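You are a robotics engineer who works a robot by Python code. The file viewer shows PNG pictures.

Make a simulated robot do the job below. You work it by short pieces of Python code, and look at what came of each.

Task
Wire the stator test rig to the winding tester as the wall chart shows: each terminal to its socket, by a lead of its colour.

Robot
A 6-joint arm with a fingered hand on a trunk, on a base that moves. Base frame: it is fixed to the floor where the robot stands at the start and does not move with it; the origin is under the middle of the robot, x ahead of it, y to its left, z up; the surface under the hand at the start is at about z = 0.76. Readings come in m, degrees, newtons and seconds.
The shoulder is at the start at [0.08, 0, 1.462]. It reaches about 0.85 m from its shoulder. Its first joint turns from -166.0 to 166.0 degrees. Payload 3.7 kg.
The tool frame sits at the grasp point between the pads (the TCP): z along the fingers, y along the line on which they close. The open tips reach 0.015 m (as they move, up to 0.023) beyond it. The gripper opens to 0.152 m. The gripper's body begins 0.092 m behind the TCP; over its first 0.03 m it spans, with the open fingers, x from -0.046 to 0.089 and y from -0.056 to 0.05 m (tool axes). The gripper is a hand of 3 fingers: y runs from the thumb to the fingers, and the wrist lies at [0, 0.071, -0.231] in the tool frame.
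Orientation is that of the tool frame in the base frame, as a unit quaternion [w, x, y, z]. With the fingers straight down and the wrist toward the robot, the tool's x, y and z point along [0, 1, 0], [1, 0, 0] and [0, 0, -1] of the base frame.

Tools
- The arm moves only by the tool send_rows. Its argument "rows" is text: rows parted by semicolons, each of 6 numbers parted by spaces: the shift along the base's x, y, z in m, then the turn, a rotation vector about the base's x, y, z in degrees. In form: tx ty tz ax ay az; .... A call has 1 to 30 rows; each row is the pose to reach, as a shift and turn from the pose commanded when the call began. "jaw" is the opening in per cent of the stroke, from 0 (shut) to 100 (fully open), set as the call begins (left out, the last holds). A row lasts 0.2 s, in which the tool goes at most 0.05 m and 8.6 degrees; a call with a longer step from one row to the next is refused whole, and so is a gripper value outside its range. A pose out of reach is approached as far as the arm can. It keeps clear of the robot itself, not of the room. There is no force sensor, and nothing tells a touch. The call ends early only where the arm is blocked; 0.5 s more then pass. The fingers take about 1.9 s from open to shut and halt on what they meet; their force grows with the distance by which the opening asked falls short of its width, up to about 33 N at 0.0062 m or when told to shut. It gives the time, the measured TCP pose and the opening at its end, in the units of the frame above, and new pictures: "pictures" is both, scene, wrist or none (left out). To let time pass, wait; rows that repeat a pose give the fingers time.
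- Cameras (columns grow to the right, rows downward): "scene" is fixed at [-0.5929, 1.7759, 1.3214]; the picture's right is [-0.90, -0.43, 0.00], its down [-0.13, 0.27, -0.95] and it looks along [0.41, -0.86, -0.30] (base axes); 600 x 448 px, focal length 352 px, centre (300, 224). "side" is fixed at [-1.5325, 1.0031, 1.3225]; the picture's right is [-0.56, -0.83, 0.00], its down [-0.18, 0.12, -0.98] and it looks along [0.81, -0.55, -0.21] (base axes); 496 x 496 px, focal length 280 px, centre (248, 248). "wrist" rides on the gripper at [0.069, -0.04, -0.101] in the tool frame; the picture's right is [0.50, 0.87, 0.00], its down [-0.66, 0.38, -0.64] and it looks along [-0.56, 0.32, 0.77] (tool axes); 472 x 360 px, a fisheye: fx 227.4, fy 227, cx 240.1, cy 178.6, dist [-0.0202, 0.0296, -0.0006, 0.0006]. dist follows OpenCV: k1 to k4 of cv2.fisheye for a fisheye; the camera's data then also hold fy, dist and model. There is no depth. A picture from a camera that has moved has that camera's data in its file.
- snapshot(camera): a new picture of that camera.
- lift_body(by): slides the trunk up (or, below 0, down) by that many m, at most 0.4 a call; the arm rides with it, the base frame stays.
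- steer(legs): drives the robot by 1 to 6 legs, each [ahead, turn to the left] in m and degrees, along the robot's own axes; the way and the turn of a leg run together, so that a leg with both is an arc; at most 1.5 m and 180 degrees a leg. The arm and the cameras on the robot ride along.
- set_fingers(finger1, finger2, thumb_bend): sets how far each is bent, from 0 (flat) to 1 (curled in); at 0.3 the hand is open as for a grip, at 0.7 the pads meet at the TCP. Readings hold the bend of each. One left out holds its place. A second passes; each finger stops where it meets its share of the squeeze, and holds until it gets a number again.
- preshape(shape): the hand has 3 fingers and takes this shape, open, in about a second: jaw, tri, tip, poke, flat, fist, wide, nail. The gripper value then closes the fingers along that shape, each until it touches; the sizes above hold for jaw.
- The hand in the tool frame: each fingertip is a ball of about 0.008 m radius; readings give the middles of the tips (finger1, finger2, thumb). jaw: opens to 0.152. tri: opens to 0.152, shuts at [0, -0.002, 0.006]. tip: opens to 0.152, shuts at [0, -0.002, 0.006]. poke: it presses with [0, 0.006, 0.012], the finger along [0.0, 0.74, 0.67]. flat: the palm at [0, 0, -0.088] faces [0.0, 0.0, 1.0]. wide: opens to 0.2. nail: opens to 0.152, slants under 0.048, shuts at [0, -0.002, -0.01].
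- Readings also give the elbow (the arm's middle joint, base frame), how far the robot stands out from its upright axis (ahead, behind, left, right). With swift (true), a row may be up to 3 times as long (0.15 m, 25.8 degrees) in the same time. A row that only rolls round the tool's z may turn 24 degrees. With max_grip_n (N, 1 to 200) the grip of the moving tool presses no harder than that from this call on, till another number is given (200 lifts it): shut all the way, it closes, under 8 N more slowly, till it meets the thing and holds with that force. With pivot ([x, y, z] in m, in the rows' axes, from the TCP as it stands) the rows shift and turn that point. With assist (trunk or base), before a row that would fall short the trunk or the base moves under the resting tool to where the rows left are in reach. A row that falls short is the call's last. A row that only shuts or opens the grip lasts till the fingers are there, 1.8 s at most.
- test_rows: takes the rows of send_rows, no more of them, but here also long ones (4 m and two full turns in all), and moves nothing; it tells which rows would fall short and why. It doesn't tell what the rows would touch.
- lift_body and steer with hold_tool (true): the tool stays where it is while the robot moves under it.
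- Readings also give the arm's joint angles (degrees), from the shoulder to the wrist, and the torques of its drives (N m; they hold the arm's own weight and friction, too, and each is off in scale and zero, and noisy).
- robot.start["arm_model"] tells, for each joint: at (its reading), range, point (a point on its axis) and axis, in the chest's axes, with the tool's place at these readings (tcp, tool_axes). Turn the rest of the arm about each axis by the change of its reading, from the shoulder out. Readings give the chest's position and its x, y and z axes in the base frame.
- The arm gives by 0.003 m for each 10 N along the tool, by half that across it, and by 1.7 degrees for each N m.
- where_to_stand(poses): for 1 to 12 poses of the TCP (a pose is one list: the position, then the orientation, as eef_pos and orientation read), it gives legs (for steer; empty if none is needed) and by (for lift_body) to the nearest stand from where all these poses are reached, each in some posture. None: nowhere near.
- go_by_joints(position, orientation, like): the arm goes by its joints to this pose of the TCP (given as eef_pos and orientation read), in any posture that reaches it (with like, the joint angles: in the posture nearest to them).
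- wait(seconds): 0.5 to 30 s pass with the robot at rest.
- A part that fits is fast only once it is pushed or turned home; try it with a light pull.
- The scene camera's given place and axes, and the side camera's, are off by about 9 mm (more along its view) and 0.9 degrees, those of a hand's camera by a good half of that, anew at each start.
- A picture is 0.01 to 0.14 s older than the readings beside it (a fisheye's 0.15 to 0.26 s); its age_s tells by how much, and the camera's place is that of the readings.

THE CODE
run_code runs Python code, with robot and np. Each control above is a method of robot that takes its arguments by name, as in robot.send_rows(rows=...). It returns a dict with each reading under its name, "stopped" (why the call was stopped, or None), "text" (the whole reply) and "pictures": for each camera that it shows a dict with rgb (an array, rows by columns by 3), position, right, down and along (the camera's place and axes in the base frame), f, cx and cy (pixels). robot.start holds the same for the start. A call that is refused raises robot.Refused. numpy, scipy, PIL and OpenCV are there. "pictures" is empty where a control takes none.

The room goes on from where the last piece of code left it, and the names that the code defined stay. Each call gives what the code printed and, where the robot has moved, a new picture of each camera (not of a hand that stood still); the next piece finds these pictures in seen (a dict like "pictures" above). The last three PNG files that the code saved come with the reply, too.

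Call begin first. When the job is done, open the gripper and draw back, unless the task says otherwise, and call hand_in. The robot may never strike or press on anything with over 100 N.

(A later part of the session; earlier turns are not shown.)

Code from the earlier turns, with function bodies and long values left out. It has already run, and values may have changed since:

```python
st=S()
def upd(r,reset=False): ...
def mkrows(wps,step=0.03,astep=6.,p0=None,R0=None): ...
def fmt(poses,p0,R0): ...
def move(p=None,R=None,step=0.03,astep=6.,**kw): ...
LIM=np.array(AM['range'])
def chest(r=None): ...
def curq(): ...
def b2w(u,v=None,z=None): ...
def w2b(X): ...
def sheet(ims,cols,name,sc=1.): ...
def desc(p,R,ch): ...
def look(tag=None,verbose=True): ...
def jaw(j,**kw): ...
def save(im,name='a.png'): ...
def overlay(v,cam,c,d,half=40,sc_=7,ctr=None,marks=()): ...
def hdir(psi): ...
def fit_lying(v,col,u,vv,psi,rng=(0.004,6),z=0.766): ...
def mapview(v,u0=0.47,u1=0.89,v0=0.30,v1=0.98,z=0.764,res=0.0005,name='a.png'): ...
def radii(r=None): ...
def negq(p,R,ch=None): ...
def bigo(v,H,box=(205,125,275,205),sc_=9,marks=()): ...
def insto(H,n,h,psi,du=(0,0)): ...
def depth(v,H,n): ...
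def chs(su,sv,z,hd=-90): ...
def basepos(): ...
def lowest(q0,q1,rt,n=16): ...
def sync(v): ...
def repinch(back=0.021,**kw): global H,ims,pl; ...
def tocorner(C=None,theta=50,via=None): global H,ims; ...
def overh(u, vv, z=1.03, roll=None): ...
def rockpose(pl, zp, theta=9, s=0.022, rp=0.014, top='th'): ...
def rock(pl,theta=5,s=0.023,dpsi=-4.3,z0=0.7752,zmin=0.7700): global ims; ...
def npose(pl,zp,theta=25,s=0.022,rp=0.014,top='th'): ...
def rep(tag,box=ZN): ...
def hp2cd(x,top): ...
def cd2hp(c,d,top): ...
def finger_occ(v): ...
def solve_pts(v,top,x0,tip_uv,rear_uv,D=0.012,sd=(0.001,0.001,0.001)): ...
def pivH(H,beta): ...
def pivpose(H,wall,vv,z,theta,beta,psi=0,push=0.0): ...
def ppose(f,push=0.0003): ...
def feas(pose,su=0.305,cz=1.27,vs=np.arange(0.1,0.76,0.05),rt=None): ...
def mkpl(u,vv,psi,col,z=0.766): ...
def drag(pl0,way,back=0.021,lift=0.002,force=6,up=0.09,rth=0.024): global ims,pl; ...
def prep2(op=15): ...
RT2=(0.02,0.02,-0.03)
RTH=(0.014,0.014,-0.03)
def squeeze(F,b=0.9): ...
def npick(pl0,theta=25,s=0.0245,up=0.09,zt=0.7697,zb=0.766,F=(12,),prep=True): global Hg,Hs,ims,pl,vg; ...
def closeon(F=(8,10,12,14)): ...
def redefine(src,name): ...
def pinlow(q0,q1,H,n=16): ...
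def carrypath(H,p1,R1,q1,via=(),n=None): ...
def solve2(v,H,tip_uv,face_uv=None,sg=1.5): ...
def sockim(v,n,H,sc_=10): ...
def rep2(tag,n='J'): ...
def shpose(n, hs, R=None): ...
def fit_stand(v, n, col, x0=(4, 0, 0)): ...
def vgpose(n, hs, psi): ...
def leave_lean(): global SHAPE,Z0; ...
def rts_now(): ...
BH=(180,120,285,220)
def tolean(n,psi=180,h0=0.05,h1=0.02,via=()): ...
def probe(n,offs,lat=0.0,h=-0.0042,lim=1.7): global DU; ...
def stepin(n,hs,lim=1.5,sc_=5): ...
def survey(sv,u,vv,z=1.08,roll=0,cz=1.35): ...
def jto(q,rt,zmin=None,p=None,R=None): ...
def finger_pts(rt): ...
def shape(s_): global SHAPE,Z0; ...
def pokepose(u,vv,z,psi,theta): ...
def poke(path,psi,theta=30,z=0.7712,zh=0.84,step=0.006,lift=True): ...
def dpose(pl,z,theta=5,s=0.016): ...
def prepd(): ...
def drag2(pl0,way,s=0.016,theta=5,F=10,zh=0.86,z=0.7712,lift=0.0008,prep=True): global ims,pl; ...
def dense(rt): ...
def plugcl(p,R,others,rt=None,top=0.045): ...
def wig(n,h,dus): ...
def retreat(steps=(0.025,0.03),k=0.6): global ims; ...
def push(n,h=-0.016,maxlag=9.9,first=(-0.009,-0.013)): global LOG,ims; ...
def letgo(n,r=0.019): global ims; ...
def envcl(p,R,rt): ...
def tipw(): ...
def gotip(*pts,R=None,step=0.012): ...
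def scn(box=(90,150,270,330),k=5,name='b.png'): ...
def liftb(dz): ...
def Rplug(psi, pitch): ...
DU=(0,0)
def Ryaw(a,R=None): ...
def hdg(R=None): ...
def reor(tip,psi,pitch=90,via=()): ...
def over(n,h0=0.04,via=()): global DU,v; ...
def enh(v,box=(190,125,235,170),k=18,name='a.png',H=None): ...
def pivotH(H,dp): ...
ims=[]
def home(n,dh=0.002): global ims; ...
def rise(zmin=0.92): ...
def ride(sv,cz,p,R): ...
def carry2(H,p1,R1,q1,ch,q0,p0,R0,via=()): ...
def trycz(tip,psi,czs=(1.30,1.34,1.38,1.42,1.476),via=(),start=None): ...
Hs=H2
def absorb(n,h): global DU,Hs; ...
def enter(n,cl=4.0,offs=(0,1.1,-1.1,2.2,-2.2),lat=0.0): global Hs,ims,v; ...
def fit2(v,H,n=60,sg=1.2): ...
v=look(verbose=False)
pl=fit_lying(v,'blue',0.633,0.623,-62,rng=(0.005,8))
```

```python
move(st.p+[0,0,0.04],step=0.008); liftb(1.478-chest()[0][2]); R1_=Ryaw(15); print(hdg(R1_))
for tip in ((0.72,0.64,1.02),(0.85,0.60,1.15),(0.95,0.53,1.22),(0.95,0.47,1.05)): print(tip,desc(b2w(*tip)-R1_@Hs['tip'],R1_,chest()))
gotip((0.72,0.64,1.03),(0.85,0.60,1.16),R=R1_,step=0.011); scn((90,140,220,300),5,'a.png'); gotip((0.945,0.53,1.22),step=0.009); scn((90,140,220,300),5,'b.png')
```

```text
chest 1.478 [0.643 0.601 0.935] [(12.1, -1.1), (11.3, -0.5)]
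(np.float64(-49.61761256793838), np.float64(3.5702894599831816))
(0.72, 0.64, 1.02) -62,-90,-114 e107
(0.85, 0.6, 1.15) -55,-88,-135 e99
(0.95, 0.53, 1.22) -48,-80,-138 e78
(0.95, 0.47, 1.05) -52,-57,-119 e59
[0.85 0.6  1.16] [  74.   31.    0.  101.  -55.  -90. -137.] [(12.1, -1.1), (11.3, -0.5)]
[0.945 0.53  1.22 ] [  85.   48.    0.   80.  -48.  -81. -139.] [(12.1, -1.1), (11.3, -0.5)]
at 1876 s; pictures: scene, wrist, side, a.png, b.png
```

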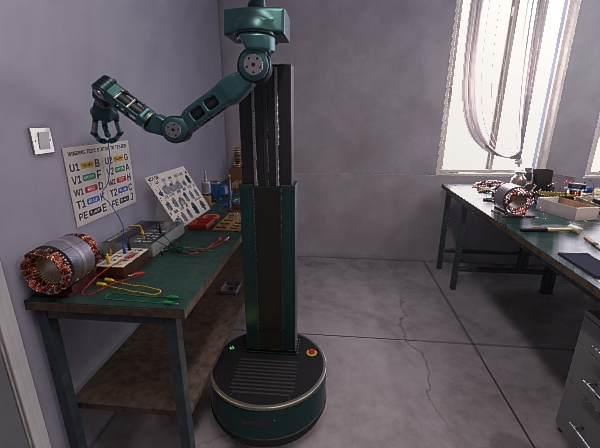

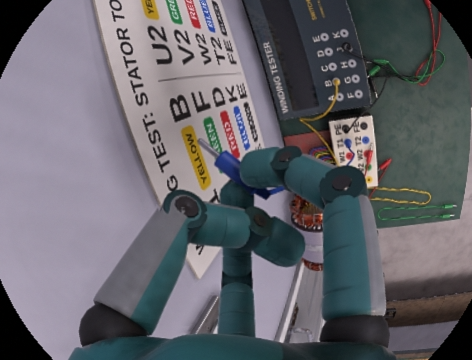

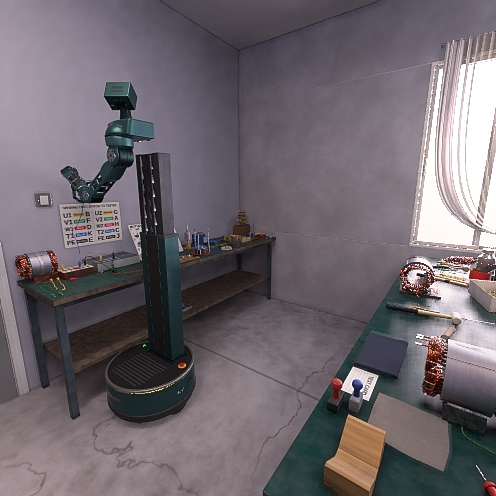

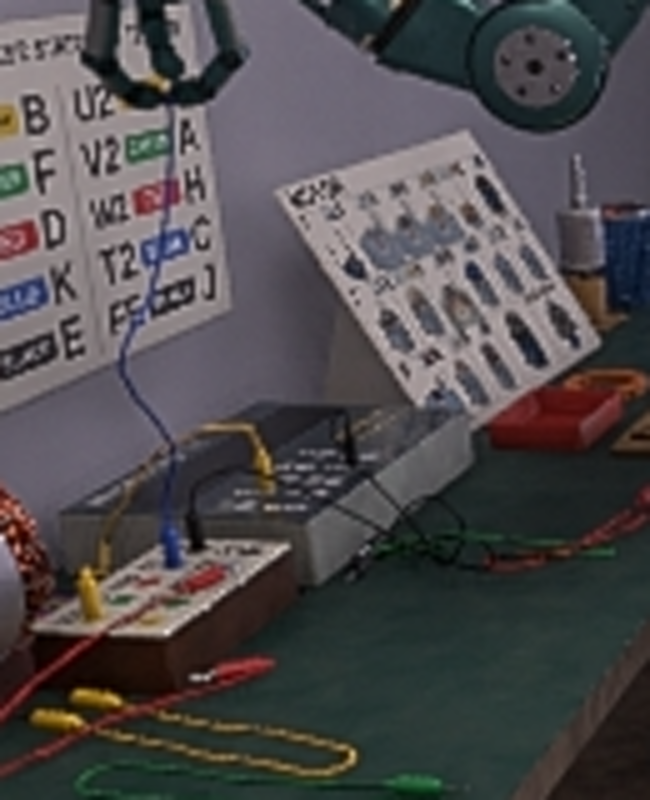

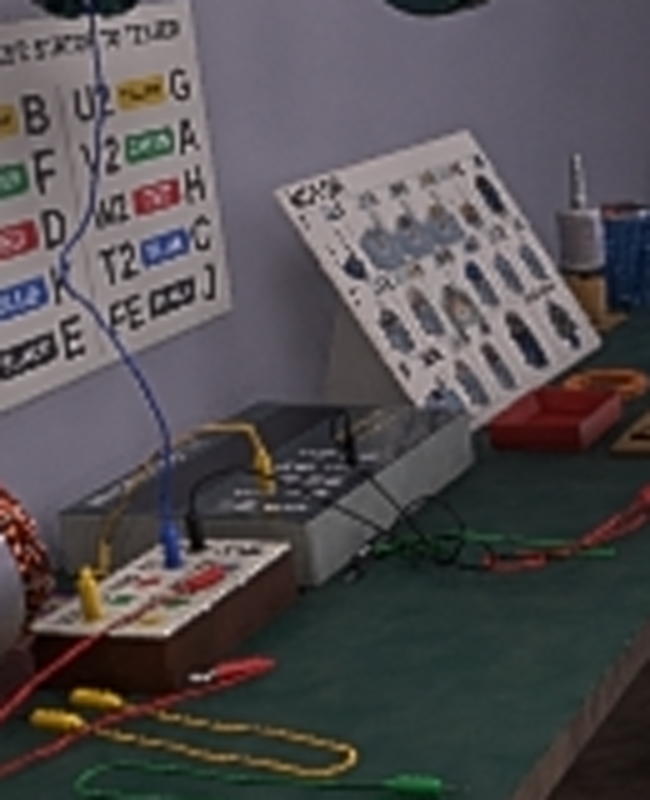

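```python
gotip((0.95,0.49,1.10),(0.93,0.45,1.04),step=0.011); liftb(-0.08); scn((90,170,220,300),5,'a.png'); trycz((0.88,0.41,0.92),200,czs=(1.398,))
reor((0.88,0.41,0.92),200); v=look(verbose=False); H2=fit2(v,Hs,n=60); save(bigo(v,H2,BH,6),'b.png')
```

```text
[0.93 0.45 1.04] [  94.   35.    0.   65.  -51.  -56. -123.] [(12.1, -1.1), (11.3, -0.5)]
chest 1.399 [0.929 0.449 0.963] [(12.1, -1.1), (11.3, -0.5)]
1.398 {'margin': np.float64(32.1), 'jump': np.float64(3.4), 'q': array([125.,  34.,   0.,  62.,  17., -83., -54.]), 'cl': {'arm': (0.13, 'mchart'), 'fing': (0.064, 'wall'), 'body': (0.059, 'mchart')}}
[0.88 0.41 0.92] [125.  34.   0.  62.  17. -83. -55.] [(12.1, -1.1), (11.3, -0.5)]
held [-13.2  -0.   27.   63.2   0.5] 16 [(12.1, -1.1), (11.3, -0.5)]
at 1889 s; pictures: scene, wrist, side, a.png, b.png
```

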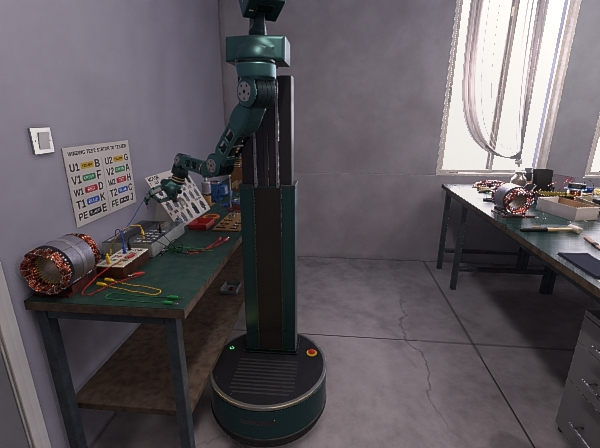

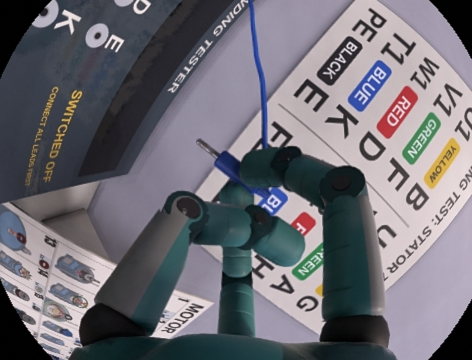

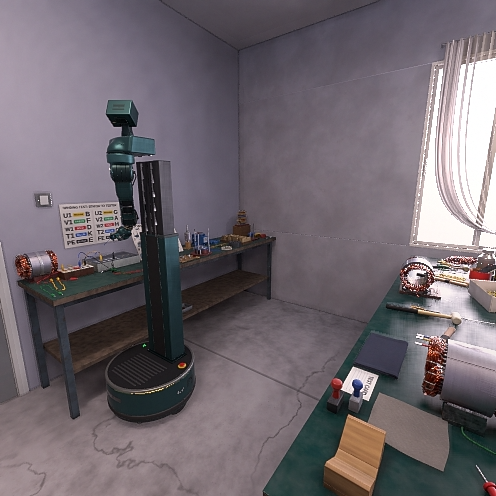

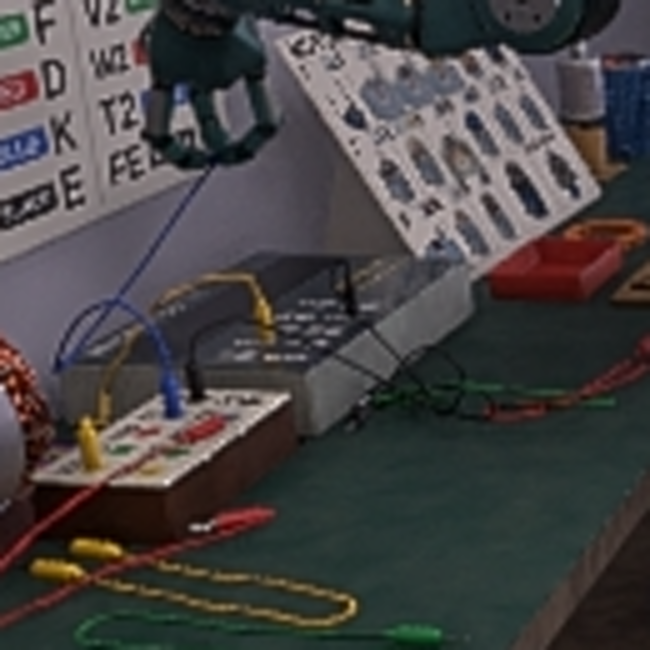

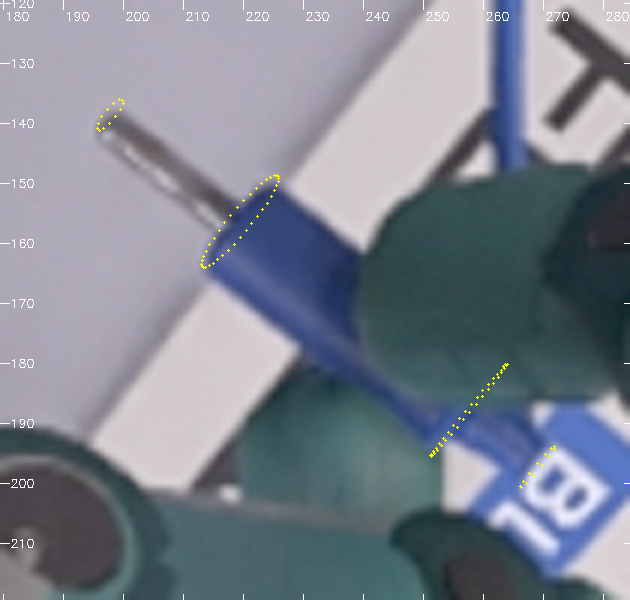

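```python
Hs=solve2(v,H2,np.array((197.4,139.2)),np.array((219.9,157.3)),sg=0.6); PSI=198; print(plugcl(*insto(Hs,'K',-0.02,PSI),['J']),envcl(*insto(Hs,'K',-0.02,PSI),RTH))
over('K',h0=0.035,via=[(0.84,0.385,0.885),(0.804,0.40,0.865)]); scn((90,190,220,290),6,'b.png')
```

```text
held [-13.2   0.   26.3  64.5   0.6]
{'J': np.float64(12.8)} {'tester': 8}
12 {'margin': np.float64(31.8), 'jump': np.float64(7.4), 'q': array([130.,  20.,   0.,  60.,  22., -67., -63.]), 'cl': {'arm': (0.122, 'mchart'), 'fing': (0.015, 'tester'), 'body': (0.054, 'mchart')}}
loc n=6 med px 0.06 true-cmd mm [ 29.2 -38.7  41.9] deg [-0.8   1.07  1.2 ] true-read [ 0.7 -0.9  1.1]
[(12.1, -1.1), (11.3, -0.5), (-29.9, -40.3)]
loc n=6 med px 0.07 true-cmd mm [ 19.8 -25.2  35.2] deg [-0.34  1.07  1.19] true-read [ 0.3 -1.6  0.6]
at 1893 s; pictures: scene, wrist, side, a.png, b.png
```

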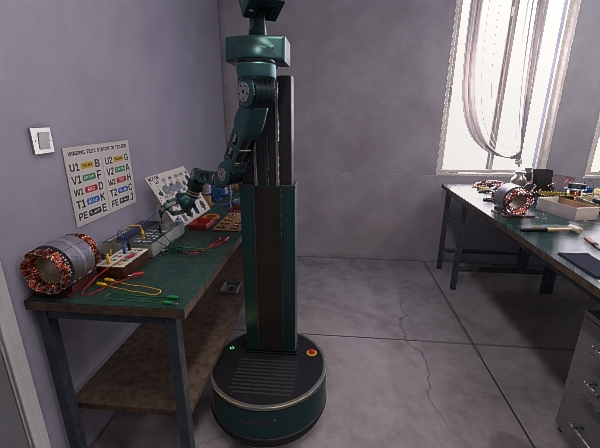

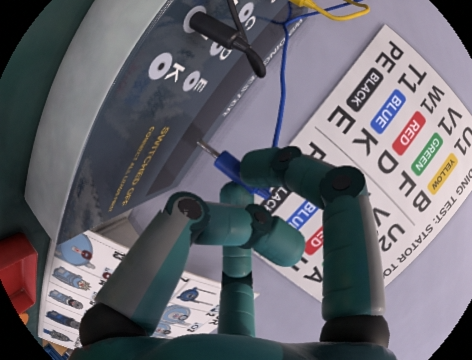

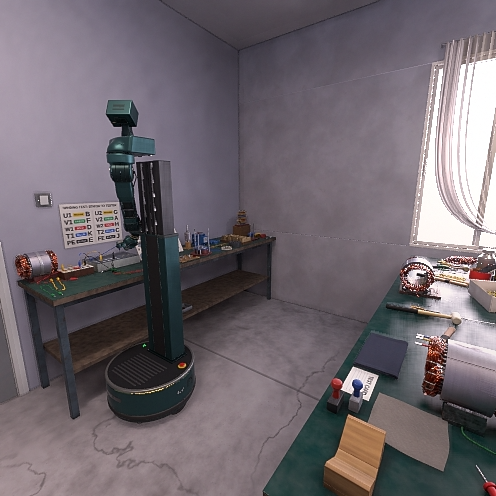

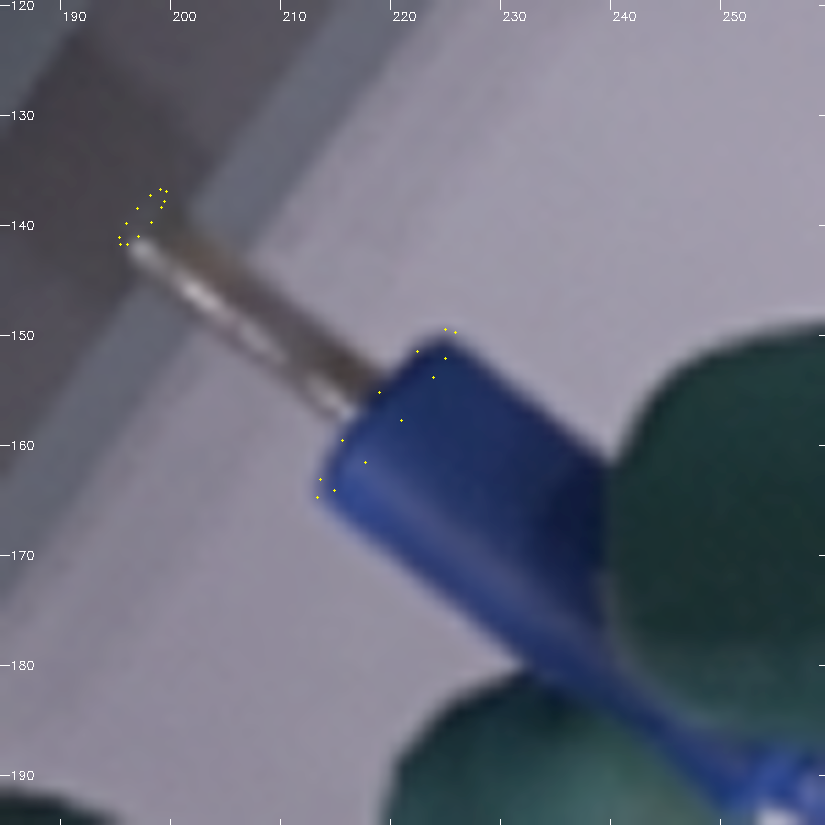

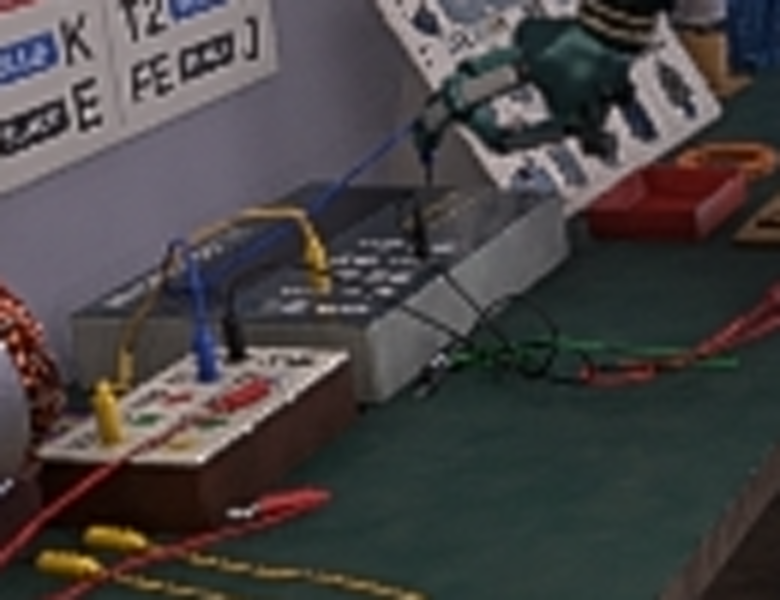

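```python
print(st.r['text'][:1500]); print(curq().round(), tipw(), w2b(np.array(st.r['eef_pos'])+st.R@Hs['tip']))
print(robot.test_rows(rows=fmt(mkrows([insto(Hs,'K',0.018,PSI)],0.01)))['text'] if False else '')
```

```text
t: 1892.7
eef_pos: [0.6305, 0.6562, 0.8941]
orientation: [0.234, 0.371, 0.766, 0.47]
gripper_width: 0.0313
shape: fingers
bend: [0.71, 0.71, 1.0]
fingertips: [[0.0103, 0.0064, -0.0011], [-0.0098, 0.0057, -0.0005], [0.0, 0.0299, -0.0403]]
joint angles: [130.3, 25.3, 0.0, 62.6, 20.0, -75.4, -61.0]
joint torques: [1.13, 12.36, -0.8, 4.66, 0.47, 0.08, 0.19]
elbow: [0.2459, 0.6408, 1.107]
trunk travel left (down, up): [-0.76, 0.08]
robot x, y, heading: [0.1046, 0.6238, 110.3]
stands out: [0.268, 0.268, 0.304, 0.521]
chest position: [0.1087, 0.6258, 1.3992]
chest axes: [[-0.3471, 0.9378, 0.0001], [-0.9378, -0.3471, 0.0001], [0.0002, 0.0, 1.0]]
[131.  25.   0.  62.  20. -75. -61.] [0.82319663 0.40144059 0.86046841] [0.82285302 0.40304798 0.85984677]
at 1893 s; pictures: none, as the robot has not moved
```

```python
upd(st.r,True); print(robot.test_rows(rows=fmt(mkrows([insto(Hs,'K',0.0,PSI)],0.01),st.p,st.R))['text'][:900])
```

```text
would fall short: row 1, 2, 3, 4, 5, 6 (row 1: the arm would meet the robot's body; short by 0.008 m and 0.0 degrees; the last pose is in reach with the trunk moved by 0.05 m; with assist the robot looks for a place from which the rows are in reach)
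fingertips at the last pose, as now bent (base frame): [[0.599, 0.68, 0.861], [0.611, 0.664, 0.862], [0.585, 0.657, 0.9]]
at 1893 s; pictures: scene, wrist, side
```

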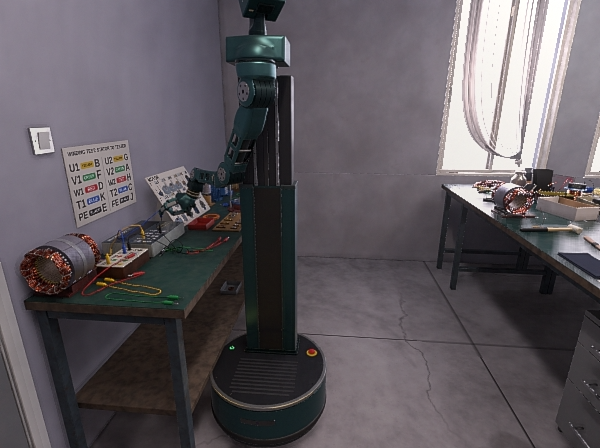

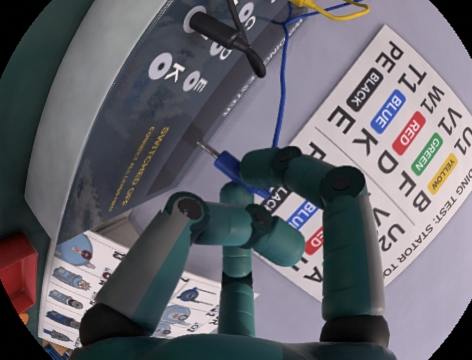

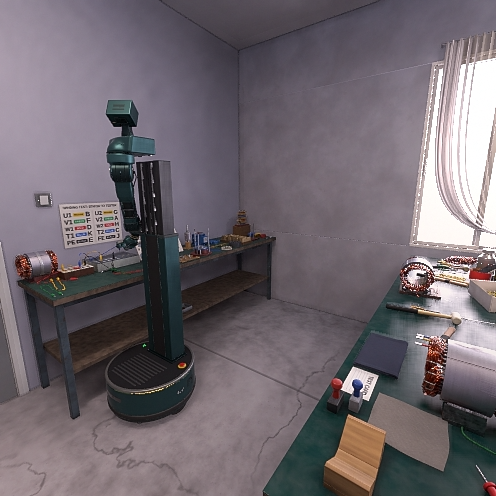

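```python
def margin(q):
    m=np.minimum(q-LIM[:,0],LIM[:,1]-q); m[2]=999; m[0]=min(m[0],130-q[0]); return m.min()
def send(poses,**kw):
    r=None
    for i in range(0,len(poses),30):
        ch=poses[i:i+30]
        r=robot.send_rows(rows=fmt(ch,st.p,st.R),**kw); st.r=r
        st.p,st.R=ch[-1]
        if r['stopped']:
            print('STOPPED',r['stopped']); print(r['text']); upd(r,True); raise RuntimeError('stopped')
        if np.linalg.norm(np.array(r['eef_pos'])-st.p)>0.016:
            print('SHORT by',(np.array(r['eef_pos'])-st.p).round(3)); upd(r,True); raise RuntimeError('short')
    return r
p0=st.p.copy(); r=robot.steer(legs=[[-0.11,0]],hold_tool=True); upd(r,True); print(r['stopped'],basepos(),(st.p-p0).round(4),radii(),curq().round())
```

```text
None {'u': np.float64(0.312), 'v': np.float64(0.55), 'hd': 90.3, 'su': np.float64(0.316), 'sv': np.float64(0.631), 'z': np.float64(1.399)} [0. 0. 0.] [(12.1, -1.1), (11.3, -0.5), (-29.9, -40.3)] [130.  25.   0.  63.  20. -75. -61.]
at 1893 s; pictures: scene, wrist, side
```

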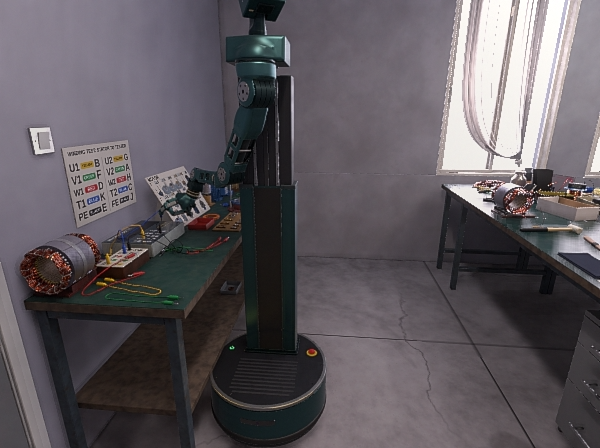

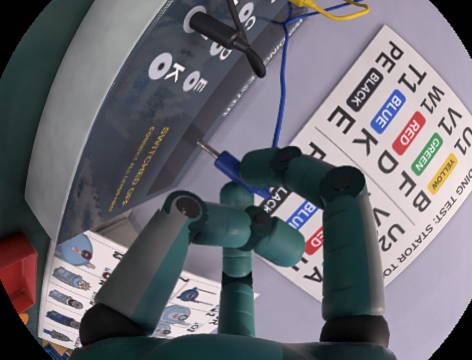

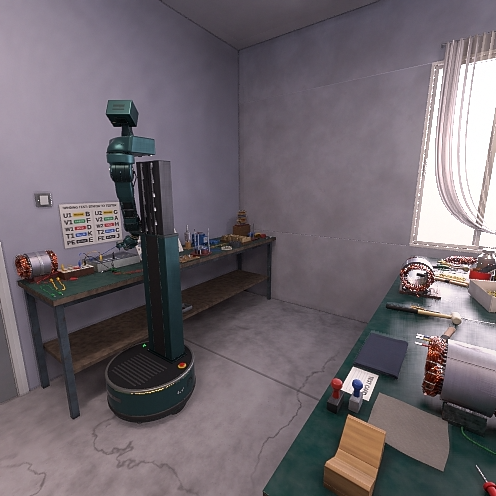

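```python
print(r['text'][:300]); move(st.p+b2w(0.03,0.02,0.045),step=0.008); print(curq().round())
p0=st.p.copy(); r=robot.steer(legs=[[-0.12,0]],hold_tool=True); upd(r,True); print(r['stopped'],basepos(),(st.p-p0).round(4),radii(),curq().round())
```

```text
t: 1893.2
eef_pos: [0.6305, 0.6562, 0.8941]
orientation: [0.234, 0.371, 0.766, 0.47]
gripper_width: 0.0315
shape: fingers
bend: [0.71, 0.71, 1.0]
fingertips: [[0.0103, 0.0064, -0.0011], [-0.0098, 0.0057, -0.0005], [0.0, 0.0299, -0.0403]]
joint angles: [130.3, 25.3, 0.0, 62.6, 20.0, -75.4, -60.9]
joi
[126.  27.   0.  70.  18. -82. -54.]
None {'u': np.float64(0.313), 'v': np.float64(0.428), 'hd': 90.1, 'su': np.float64(0.316), 'sv': np.float64(0.51), 'z': np.float64(1.398)} [ 0.0004 -0.0029 -0.0001] [(12.1, -1.1), (11.3, -0.5), (-29.9, -40.3)] [112.  16.   0.  87.  14. -85. -39.]
at 1898 s; pictures: scene, wrist, side
```

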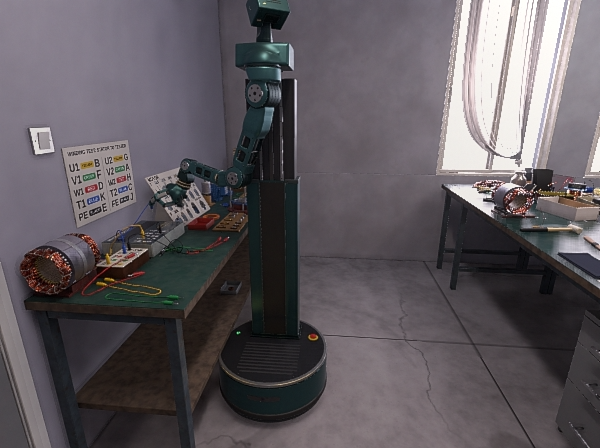

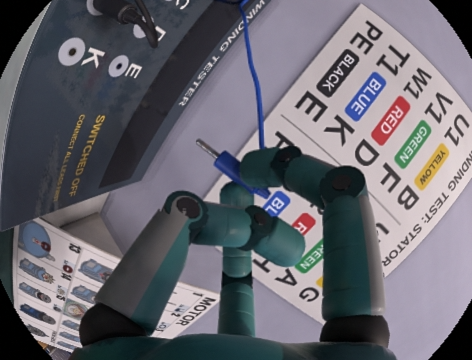

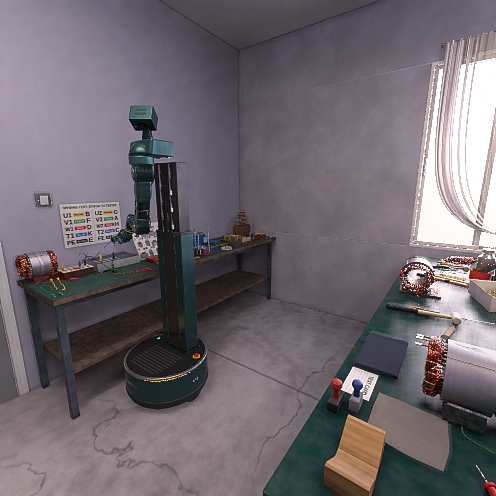

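```python
over('K',h0=0.035,via=[(0.825,0.395,0.875)]); save(sockim(v,'K',Hs,9),'b.png'); ok=enter('K',cl=3,offs=(0,1.1,-1.1,-2.2,2.2,-3.3))
```

```text
10 {'margin': np.float64(13.3), 'jump': np.float64(6.1), 'q': array([114.,   8.,   0.,  78.,  16., -67., -44.]), 'cl': {'arm': (0.135, 'mchart'), 'fing': (0.015, 'tester'), 'body': (0.07, 'tester')}}
loc n=7 med px 0.03 true-cmd mm [0.3 0.4 0.4] deg [-0.21  0.18 -0.3 ] true-read [-0.3 -1.4  0.7]
[(12.1, -1.1), (11.3, -0.5), (-29.9, -40.3)]
loc n=5 med px 0.04 true-cmd mm [-0.1 -0.5  0.4] deg [-0.21 -0.07  0.27] true-read [ 0.4  0.1 -0.3]
off 0 [0.6 0.5 0.1] 2 7.49
DU [0. 0.]
-0.009 [0.5 0.5 1.6] 1 [7.28, -0.8, 3.97] [(12.1, -1.1), (11.3, -0.5), (-29.9, -40.3)]
-0.012 [0.5 1.2 0.5] 1 [6.94, -0.33, 3.57] [(12.1, -1.1), (11.3, -0.5), (-29.9, -40.3)]
[-13.2   0.   26.3  64.5   0.6] {'tester': 8}
at 1908 s; pictures: scene, wrist, side, b.png, a.png
```

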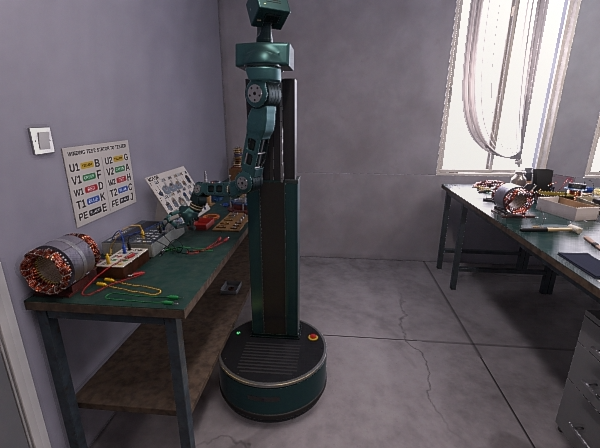

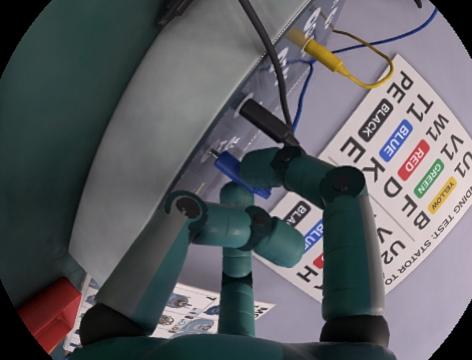

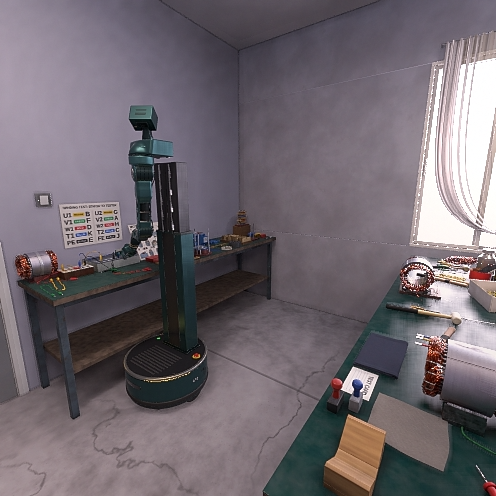

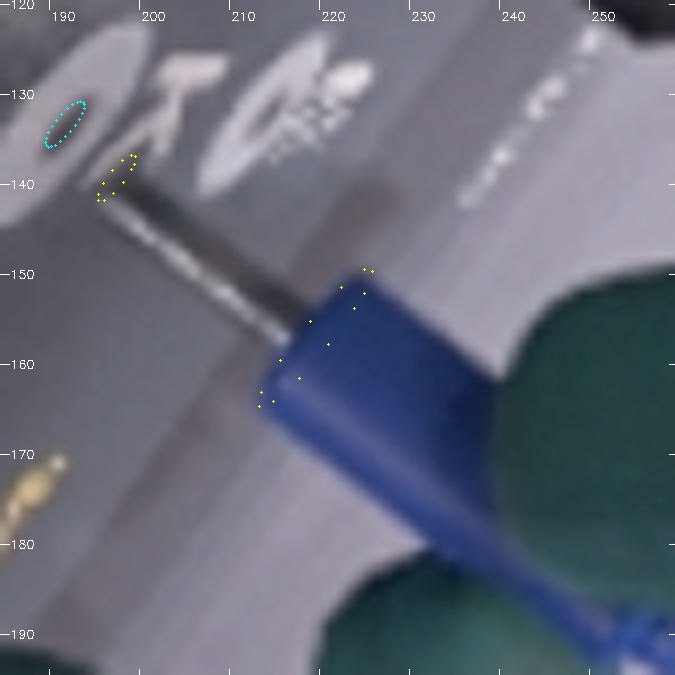

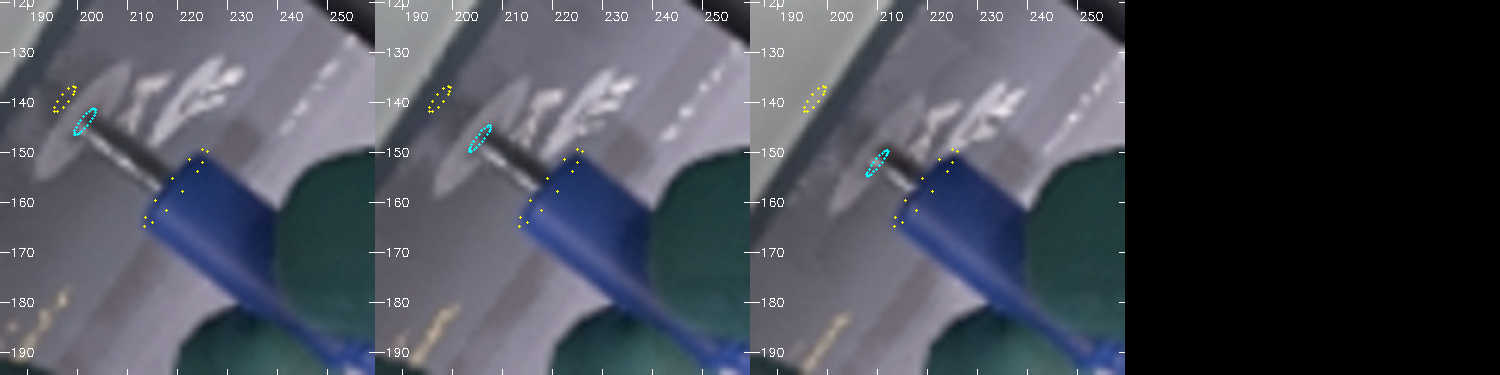

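```python
def push(n,h=-0.016,maxlag=9.3):
    global ims,LOG
    ims=[]; LOG=[]; click=False; done=False
    for i in range(11):
        move(*insto(Hs,n,h,PSI,DU),step=0.002); v=look(verbose=False); e=w2b(v['p']-v['cp'])*1000; d=h*1000+e[2]
        LOG.append((h,e[2],d)); print('%.4f lag %s depth %.1f nf %d tq %.1f'%(h,e.round(1),d,v['nf'],st.r['joint torques'][1]),radii()[:2]); ims.append(sockim(v,n,Hs,5))
        g=LOG[-2][2]-d if i else 0
        if click and g<0.8: done=True; break
        if g>2.6 and d<-17: click=True
        if e[2]>maxlag or d<-25: break
        h-=0.0015 if click else 0.002
    ims=ims[-4:]; sheet(ims,4,'a.png'); print('click, bottomed' if done else 'click?' if click else 'NO CLICK'); return done
ck=push('K')
```

```text
-0.0160 lag [0.4 0.9 5.1] depth -10.9 nf 0 tq 5.0 [(12.1, -1.1), (11.3, -0.5)]
-0.0180 lag [0.1 0.6 4.3] depth -13.7 nf 0 tq 4.4 [(12.1, -1.1), (11.3, -0.5)]
-0.0200 lag [1.3 0.4 5.5] depth -14.5 nf 0 tq 4.0 [(12.1, -1.1), (11.3, -0.5)]
-0.0220 lag [0.2 1.  3.1] depth -18.9 nf 0 tq 4.6 [(12.1, -1.1), (11.3, -0.5)]
-0.0235 lag [ 0.8 -0.6  4.3] depth -19.2 nf 0 tq 4.5 [(12.1, -1.1), (11.3, -0.5)]
click, bottomed
at 1913 s; pictures: scene, wrist, side, a.png
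```

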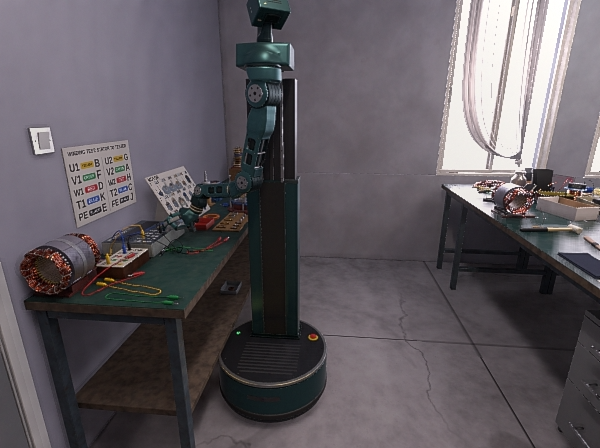

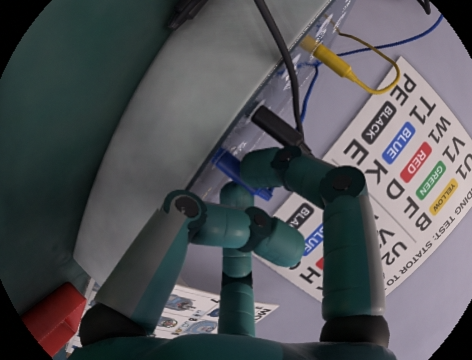

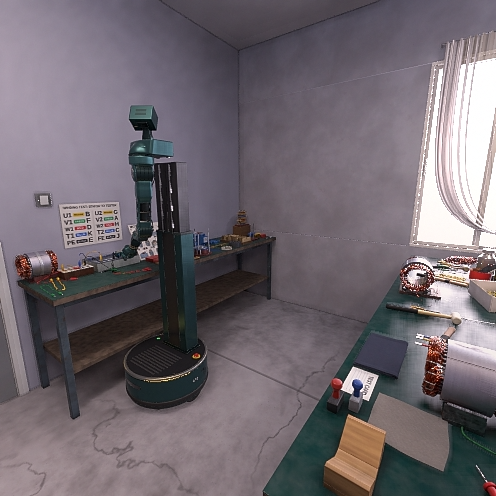

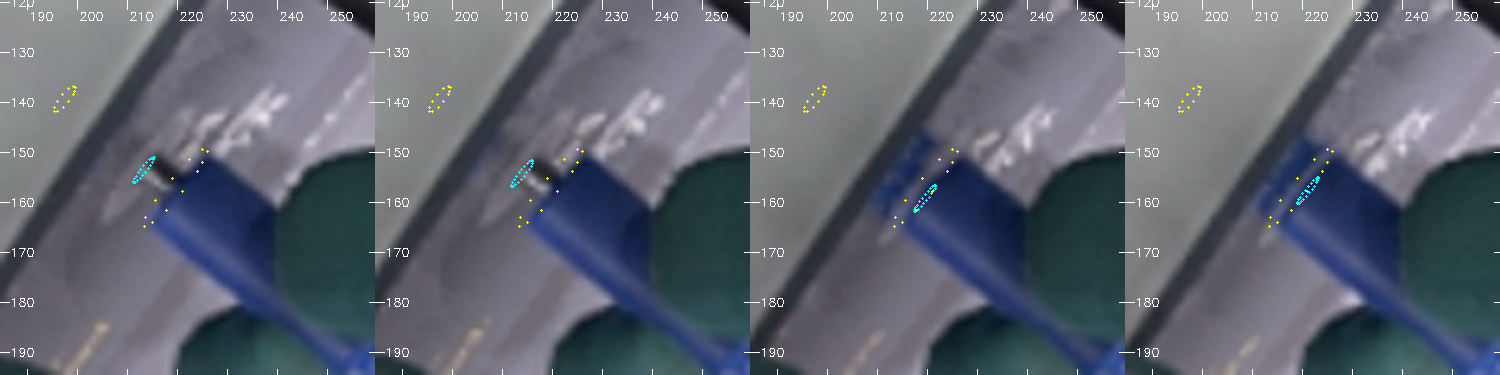

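```python
letgo('K'); move(st.p+b2w(-0.02,-0.01,0.03),step=0.01); rise(0.93); shape('jaw'); jaw(100); vo=survey(0.66,0.73,0.66,1.13,0,1.40); mapview(vo,u0=0.55,u1=0.99,v0=0.38,v1=0.96,res=0.0005)
```

```text
base {'u': 0.314, 'v': 0.581, 'hd': 90.4, 'su': 0.314, 'sv': 0.659, 'z': 1.399}
loc n=23 med px 0.04 true-cmd mm [ 0.3 -0.1  0.9] deg [-0.14 -0.18  0.26] true-read [ 0.1 -0.4 -0.8]
at 1938 s; pictures: scene, wrist, side, b.png, a.png
```

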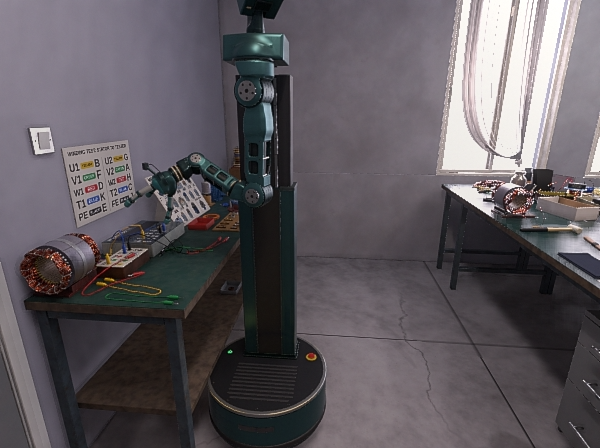

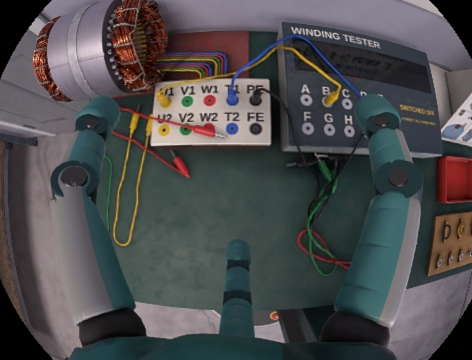

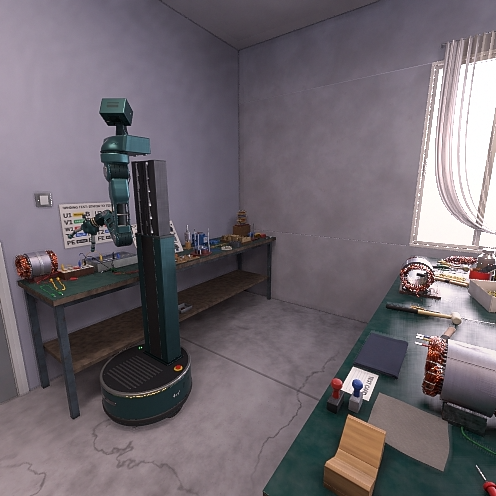

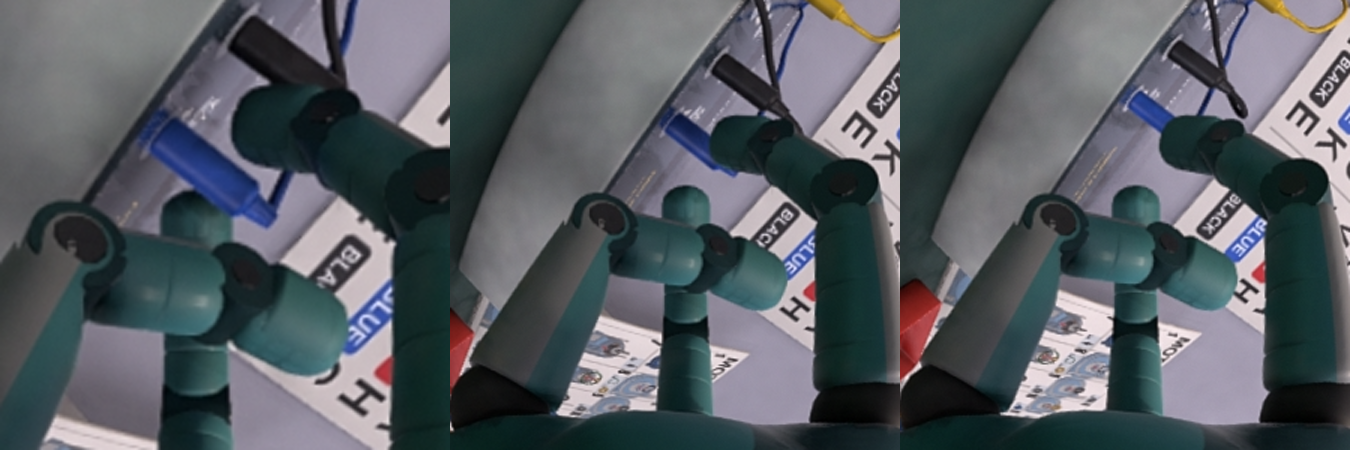

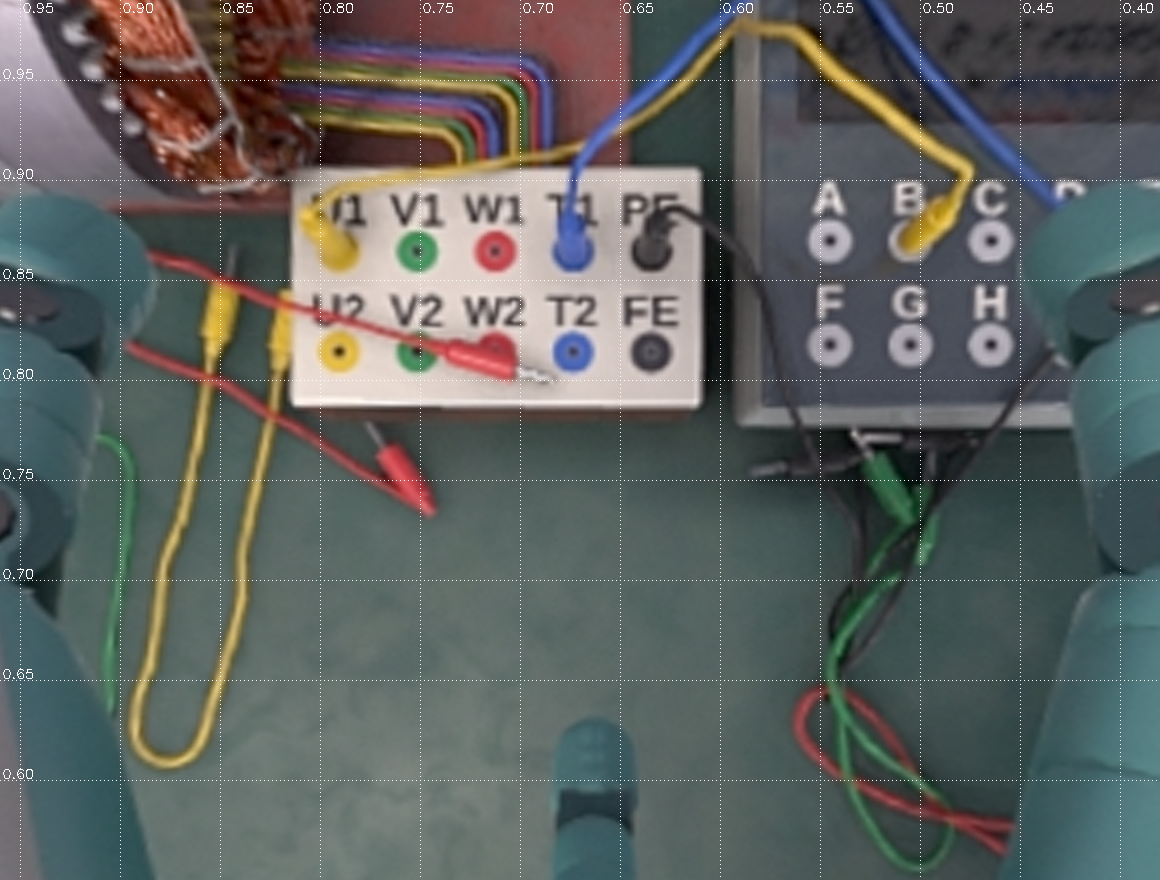

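```python
pl=fit_lying(vo,'red',0.795,0.700,-101,rng=(0.007,8),z=0.816); print(pl['b'],pl['psi'],pl['score']); save(overlay(vo,vo['cam'],pl['c'],pl['d'],45,6),'b.png')
prep2()
print(' '*12+''.join('%4d'%(100*x) for x in np.arange(0.1,0.76,0.05)))
for th in (15,20,25):
    for cz in (1.37,1.42,1.47): print(th,cz,'    '+feas(npose(pl,0.8195,th,0.0215),cz=cz),feas(npose(pl,0.88,th,0.0215),cz=cz)[-8:])
    print(plugcl(*npose(pl,0.8195,th,0.0215),['U1','T1','PE'],RT2),envcl(*npose(pl,0.8195,th,0.0215),RT2))
```

```text
[0.79961066 0.69604127 0.816     ] -95.73591242947742 25.489194869995117
              10  15  20  25  30  35  40  45  50  55  60  65  70  75
15 1.37        .   .   .   .   .   .   .   .   .   .   .   .   .   .    . -74
15 1.42        .   .   .   .   .   .   .   .   .   .   .   .   .   .    .   .
15 1.47        .   .   .   .   .   .   .   .   .   .   .   .   .   .    .   .
{'U1': np.float64(14.2), 'T1': np.float64(36.8), 'PE': np.float64(57.8)} {'rig': -1}
20 1.37        .   .   .   .   .   .   .   .   .   .   .   .   .   .    .   .
20 1.42        .   .   .   .   .   .   .   .   .   .   .   .   .   .    .   .
20 1.47        .   .   .   .   .   .   .   .   .   .   .   .   .   .    .   .
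{'U1': np.float64(10.4), 'T1': np.float64(37.8), 'PE': np.float64(59.8)} {'rig': -1}
25 1.37        .   .   .   .   .   .   .   .   .   .   .   .   .   .    .   .
25 1.42        .   .   .   .   .   .   .   .   .   .   .   .   .   .    .   .
25 1.47        .   .   .   .   .   .   .   .   .   .   .   .   .   .    .   .
{'U1': np.float64(6.4), 'T1': np.float64(39.0), 'PE': np.float64(61.9)} {'rig': -1, 'stator': 27}
at 1945 s; pictures: scene, wrist, side, b.png
```

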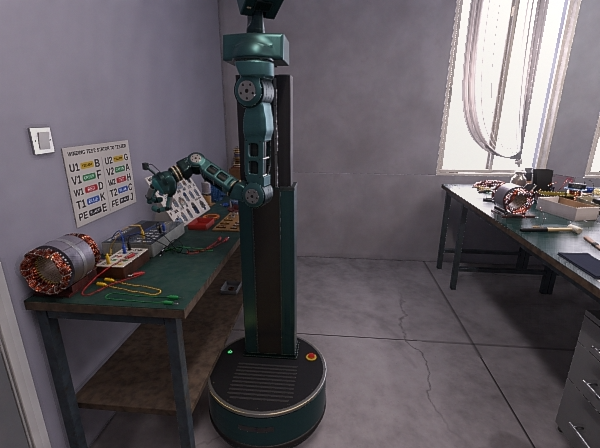

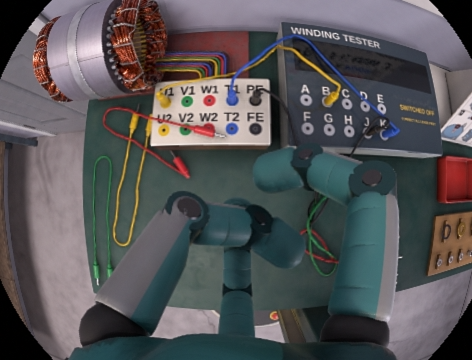

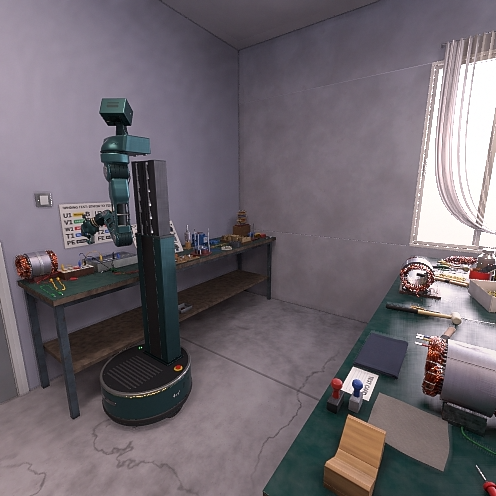

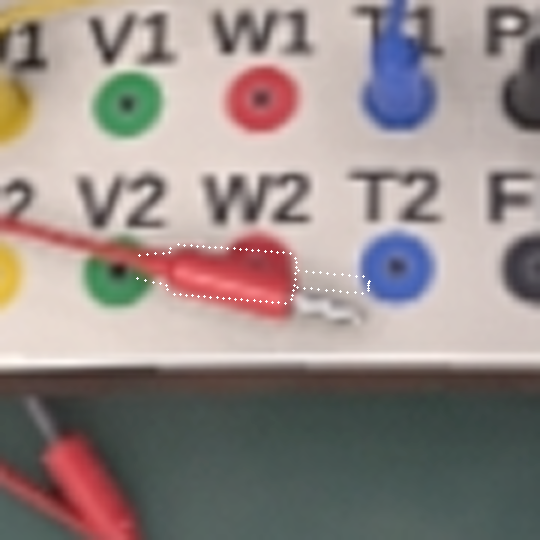

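```python
def skew(pl,psi,s=0.0215):
    G_=pl['c']-pl['d']*s; c=G_+hdir(psi)*s; return dict(pl,c=c,d=hdir(psi),psi=psi,b=w2b(c))
plr=mkpl(0.7955,0.697,-103,'red',0.816); save(overlay(vo,vo['cam'],plr['c'],plr['d'],45,6),'b.png')
for psi in (-95,-88,-82):
    for th in (8,15,22):
        P=npose(skew(plr,psi),0.8195,th,0.0215); Ph=(P[0]+[0,0,0.06],P[1])
        print(psi,th,plugcl(*P,['U1'],RT2),[(cz,desc(*P,chs(0.315,0.715,cz,90)),desc(*Ph,chs(0.315,0.715,cz,90))) for cz in (1.30,1.34,1.38)])
```

```text
-95 8 {'U1': np.float64(17.3)} [(1.3, '-47,-103,-80 e53', '-50,-111,-90 e66'), (1.34, '-45,-95,-72 e39', '-48,-106,-84 e58'), (1.38, '-', '-46,-99,-76 e47')]
-95 15 {'U1': np.float64(12.7)} [(1.3, '-52,-103,-76 e45', '-56,-111,-88 e60'), (1.34, '-51,-93,-64 e24', '-53,-106,-80 e51'), (1.38, '-', '-51,-99,-71 e37')]
-95 22 {'U1': np.float64(7.5)} [(1.3, '-57,-102,-69 e32', '-62,-111,-84 e53'), (1.34, '-', '-59,-106,-75 e41'), (1.38, '-', '-')]
-88 8 {'U1': np.float64(10.0)} [(1.3, '-48,-99,-87 e58', '-50,-108,-96 e70'), (1.34, '-47,-93,-79 e46', '-48,-102,-90 e63'), (1.38, '-47,-82,-67 e24', '-47,-96,-83 e53')]
-88 15 {'U1': np.float64(6.1)} [(1.3, '-54,-100,-83 e53', '-57,-107,-94 e66'), (1.34, '-53,-93,-73 e38', '-55,-102,-87 e58'), (1.38, '-', '-53,-97,-78 e46')]
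-88 22 {'U1': np.float64(1.6)} [(1.3, '-60,-100,-78 e45', '-63,-107,-91 e61'), (1.34, '-58,-91,-63 e20', '-61,-102,-83 e51'), (1.38, '-', '-59,-97,-72 e36')]
-82 8 {'U1': np.float64(4.0)} [(1.3, '-48,-96,-92 e62', '-50,-104,-101 e73'), (1.34, '-47,-90,-85 e52', '-48,-99,-95 e66'), (1.38, '-48,-81,-75 e35', '-48,-93,-88 e57')]
-82 15 {'U1': np.float64(0.3)} [(1.3, '-55,-96,-88 e58', '-57,-104,-99 e71'), (1.34, '-54,-90,-80 e46', '-55,-99,-92 e63'), (1.38, '-55,-80,-65 e21', '-54,-94,-84 e53')]
-82 22 {'U1': np.float64(-3.1)} [(1.3, '-61,-97,-84 e52', '-63,-103,-96 e67'), (1.34, '-60,-91,-73 e37', '-62,-99,-88 e58'), (1.38, '-', '-61,-94,-79 e46')]
at 1945 s; pictures: b.png
```

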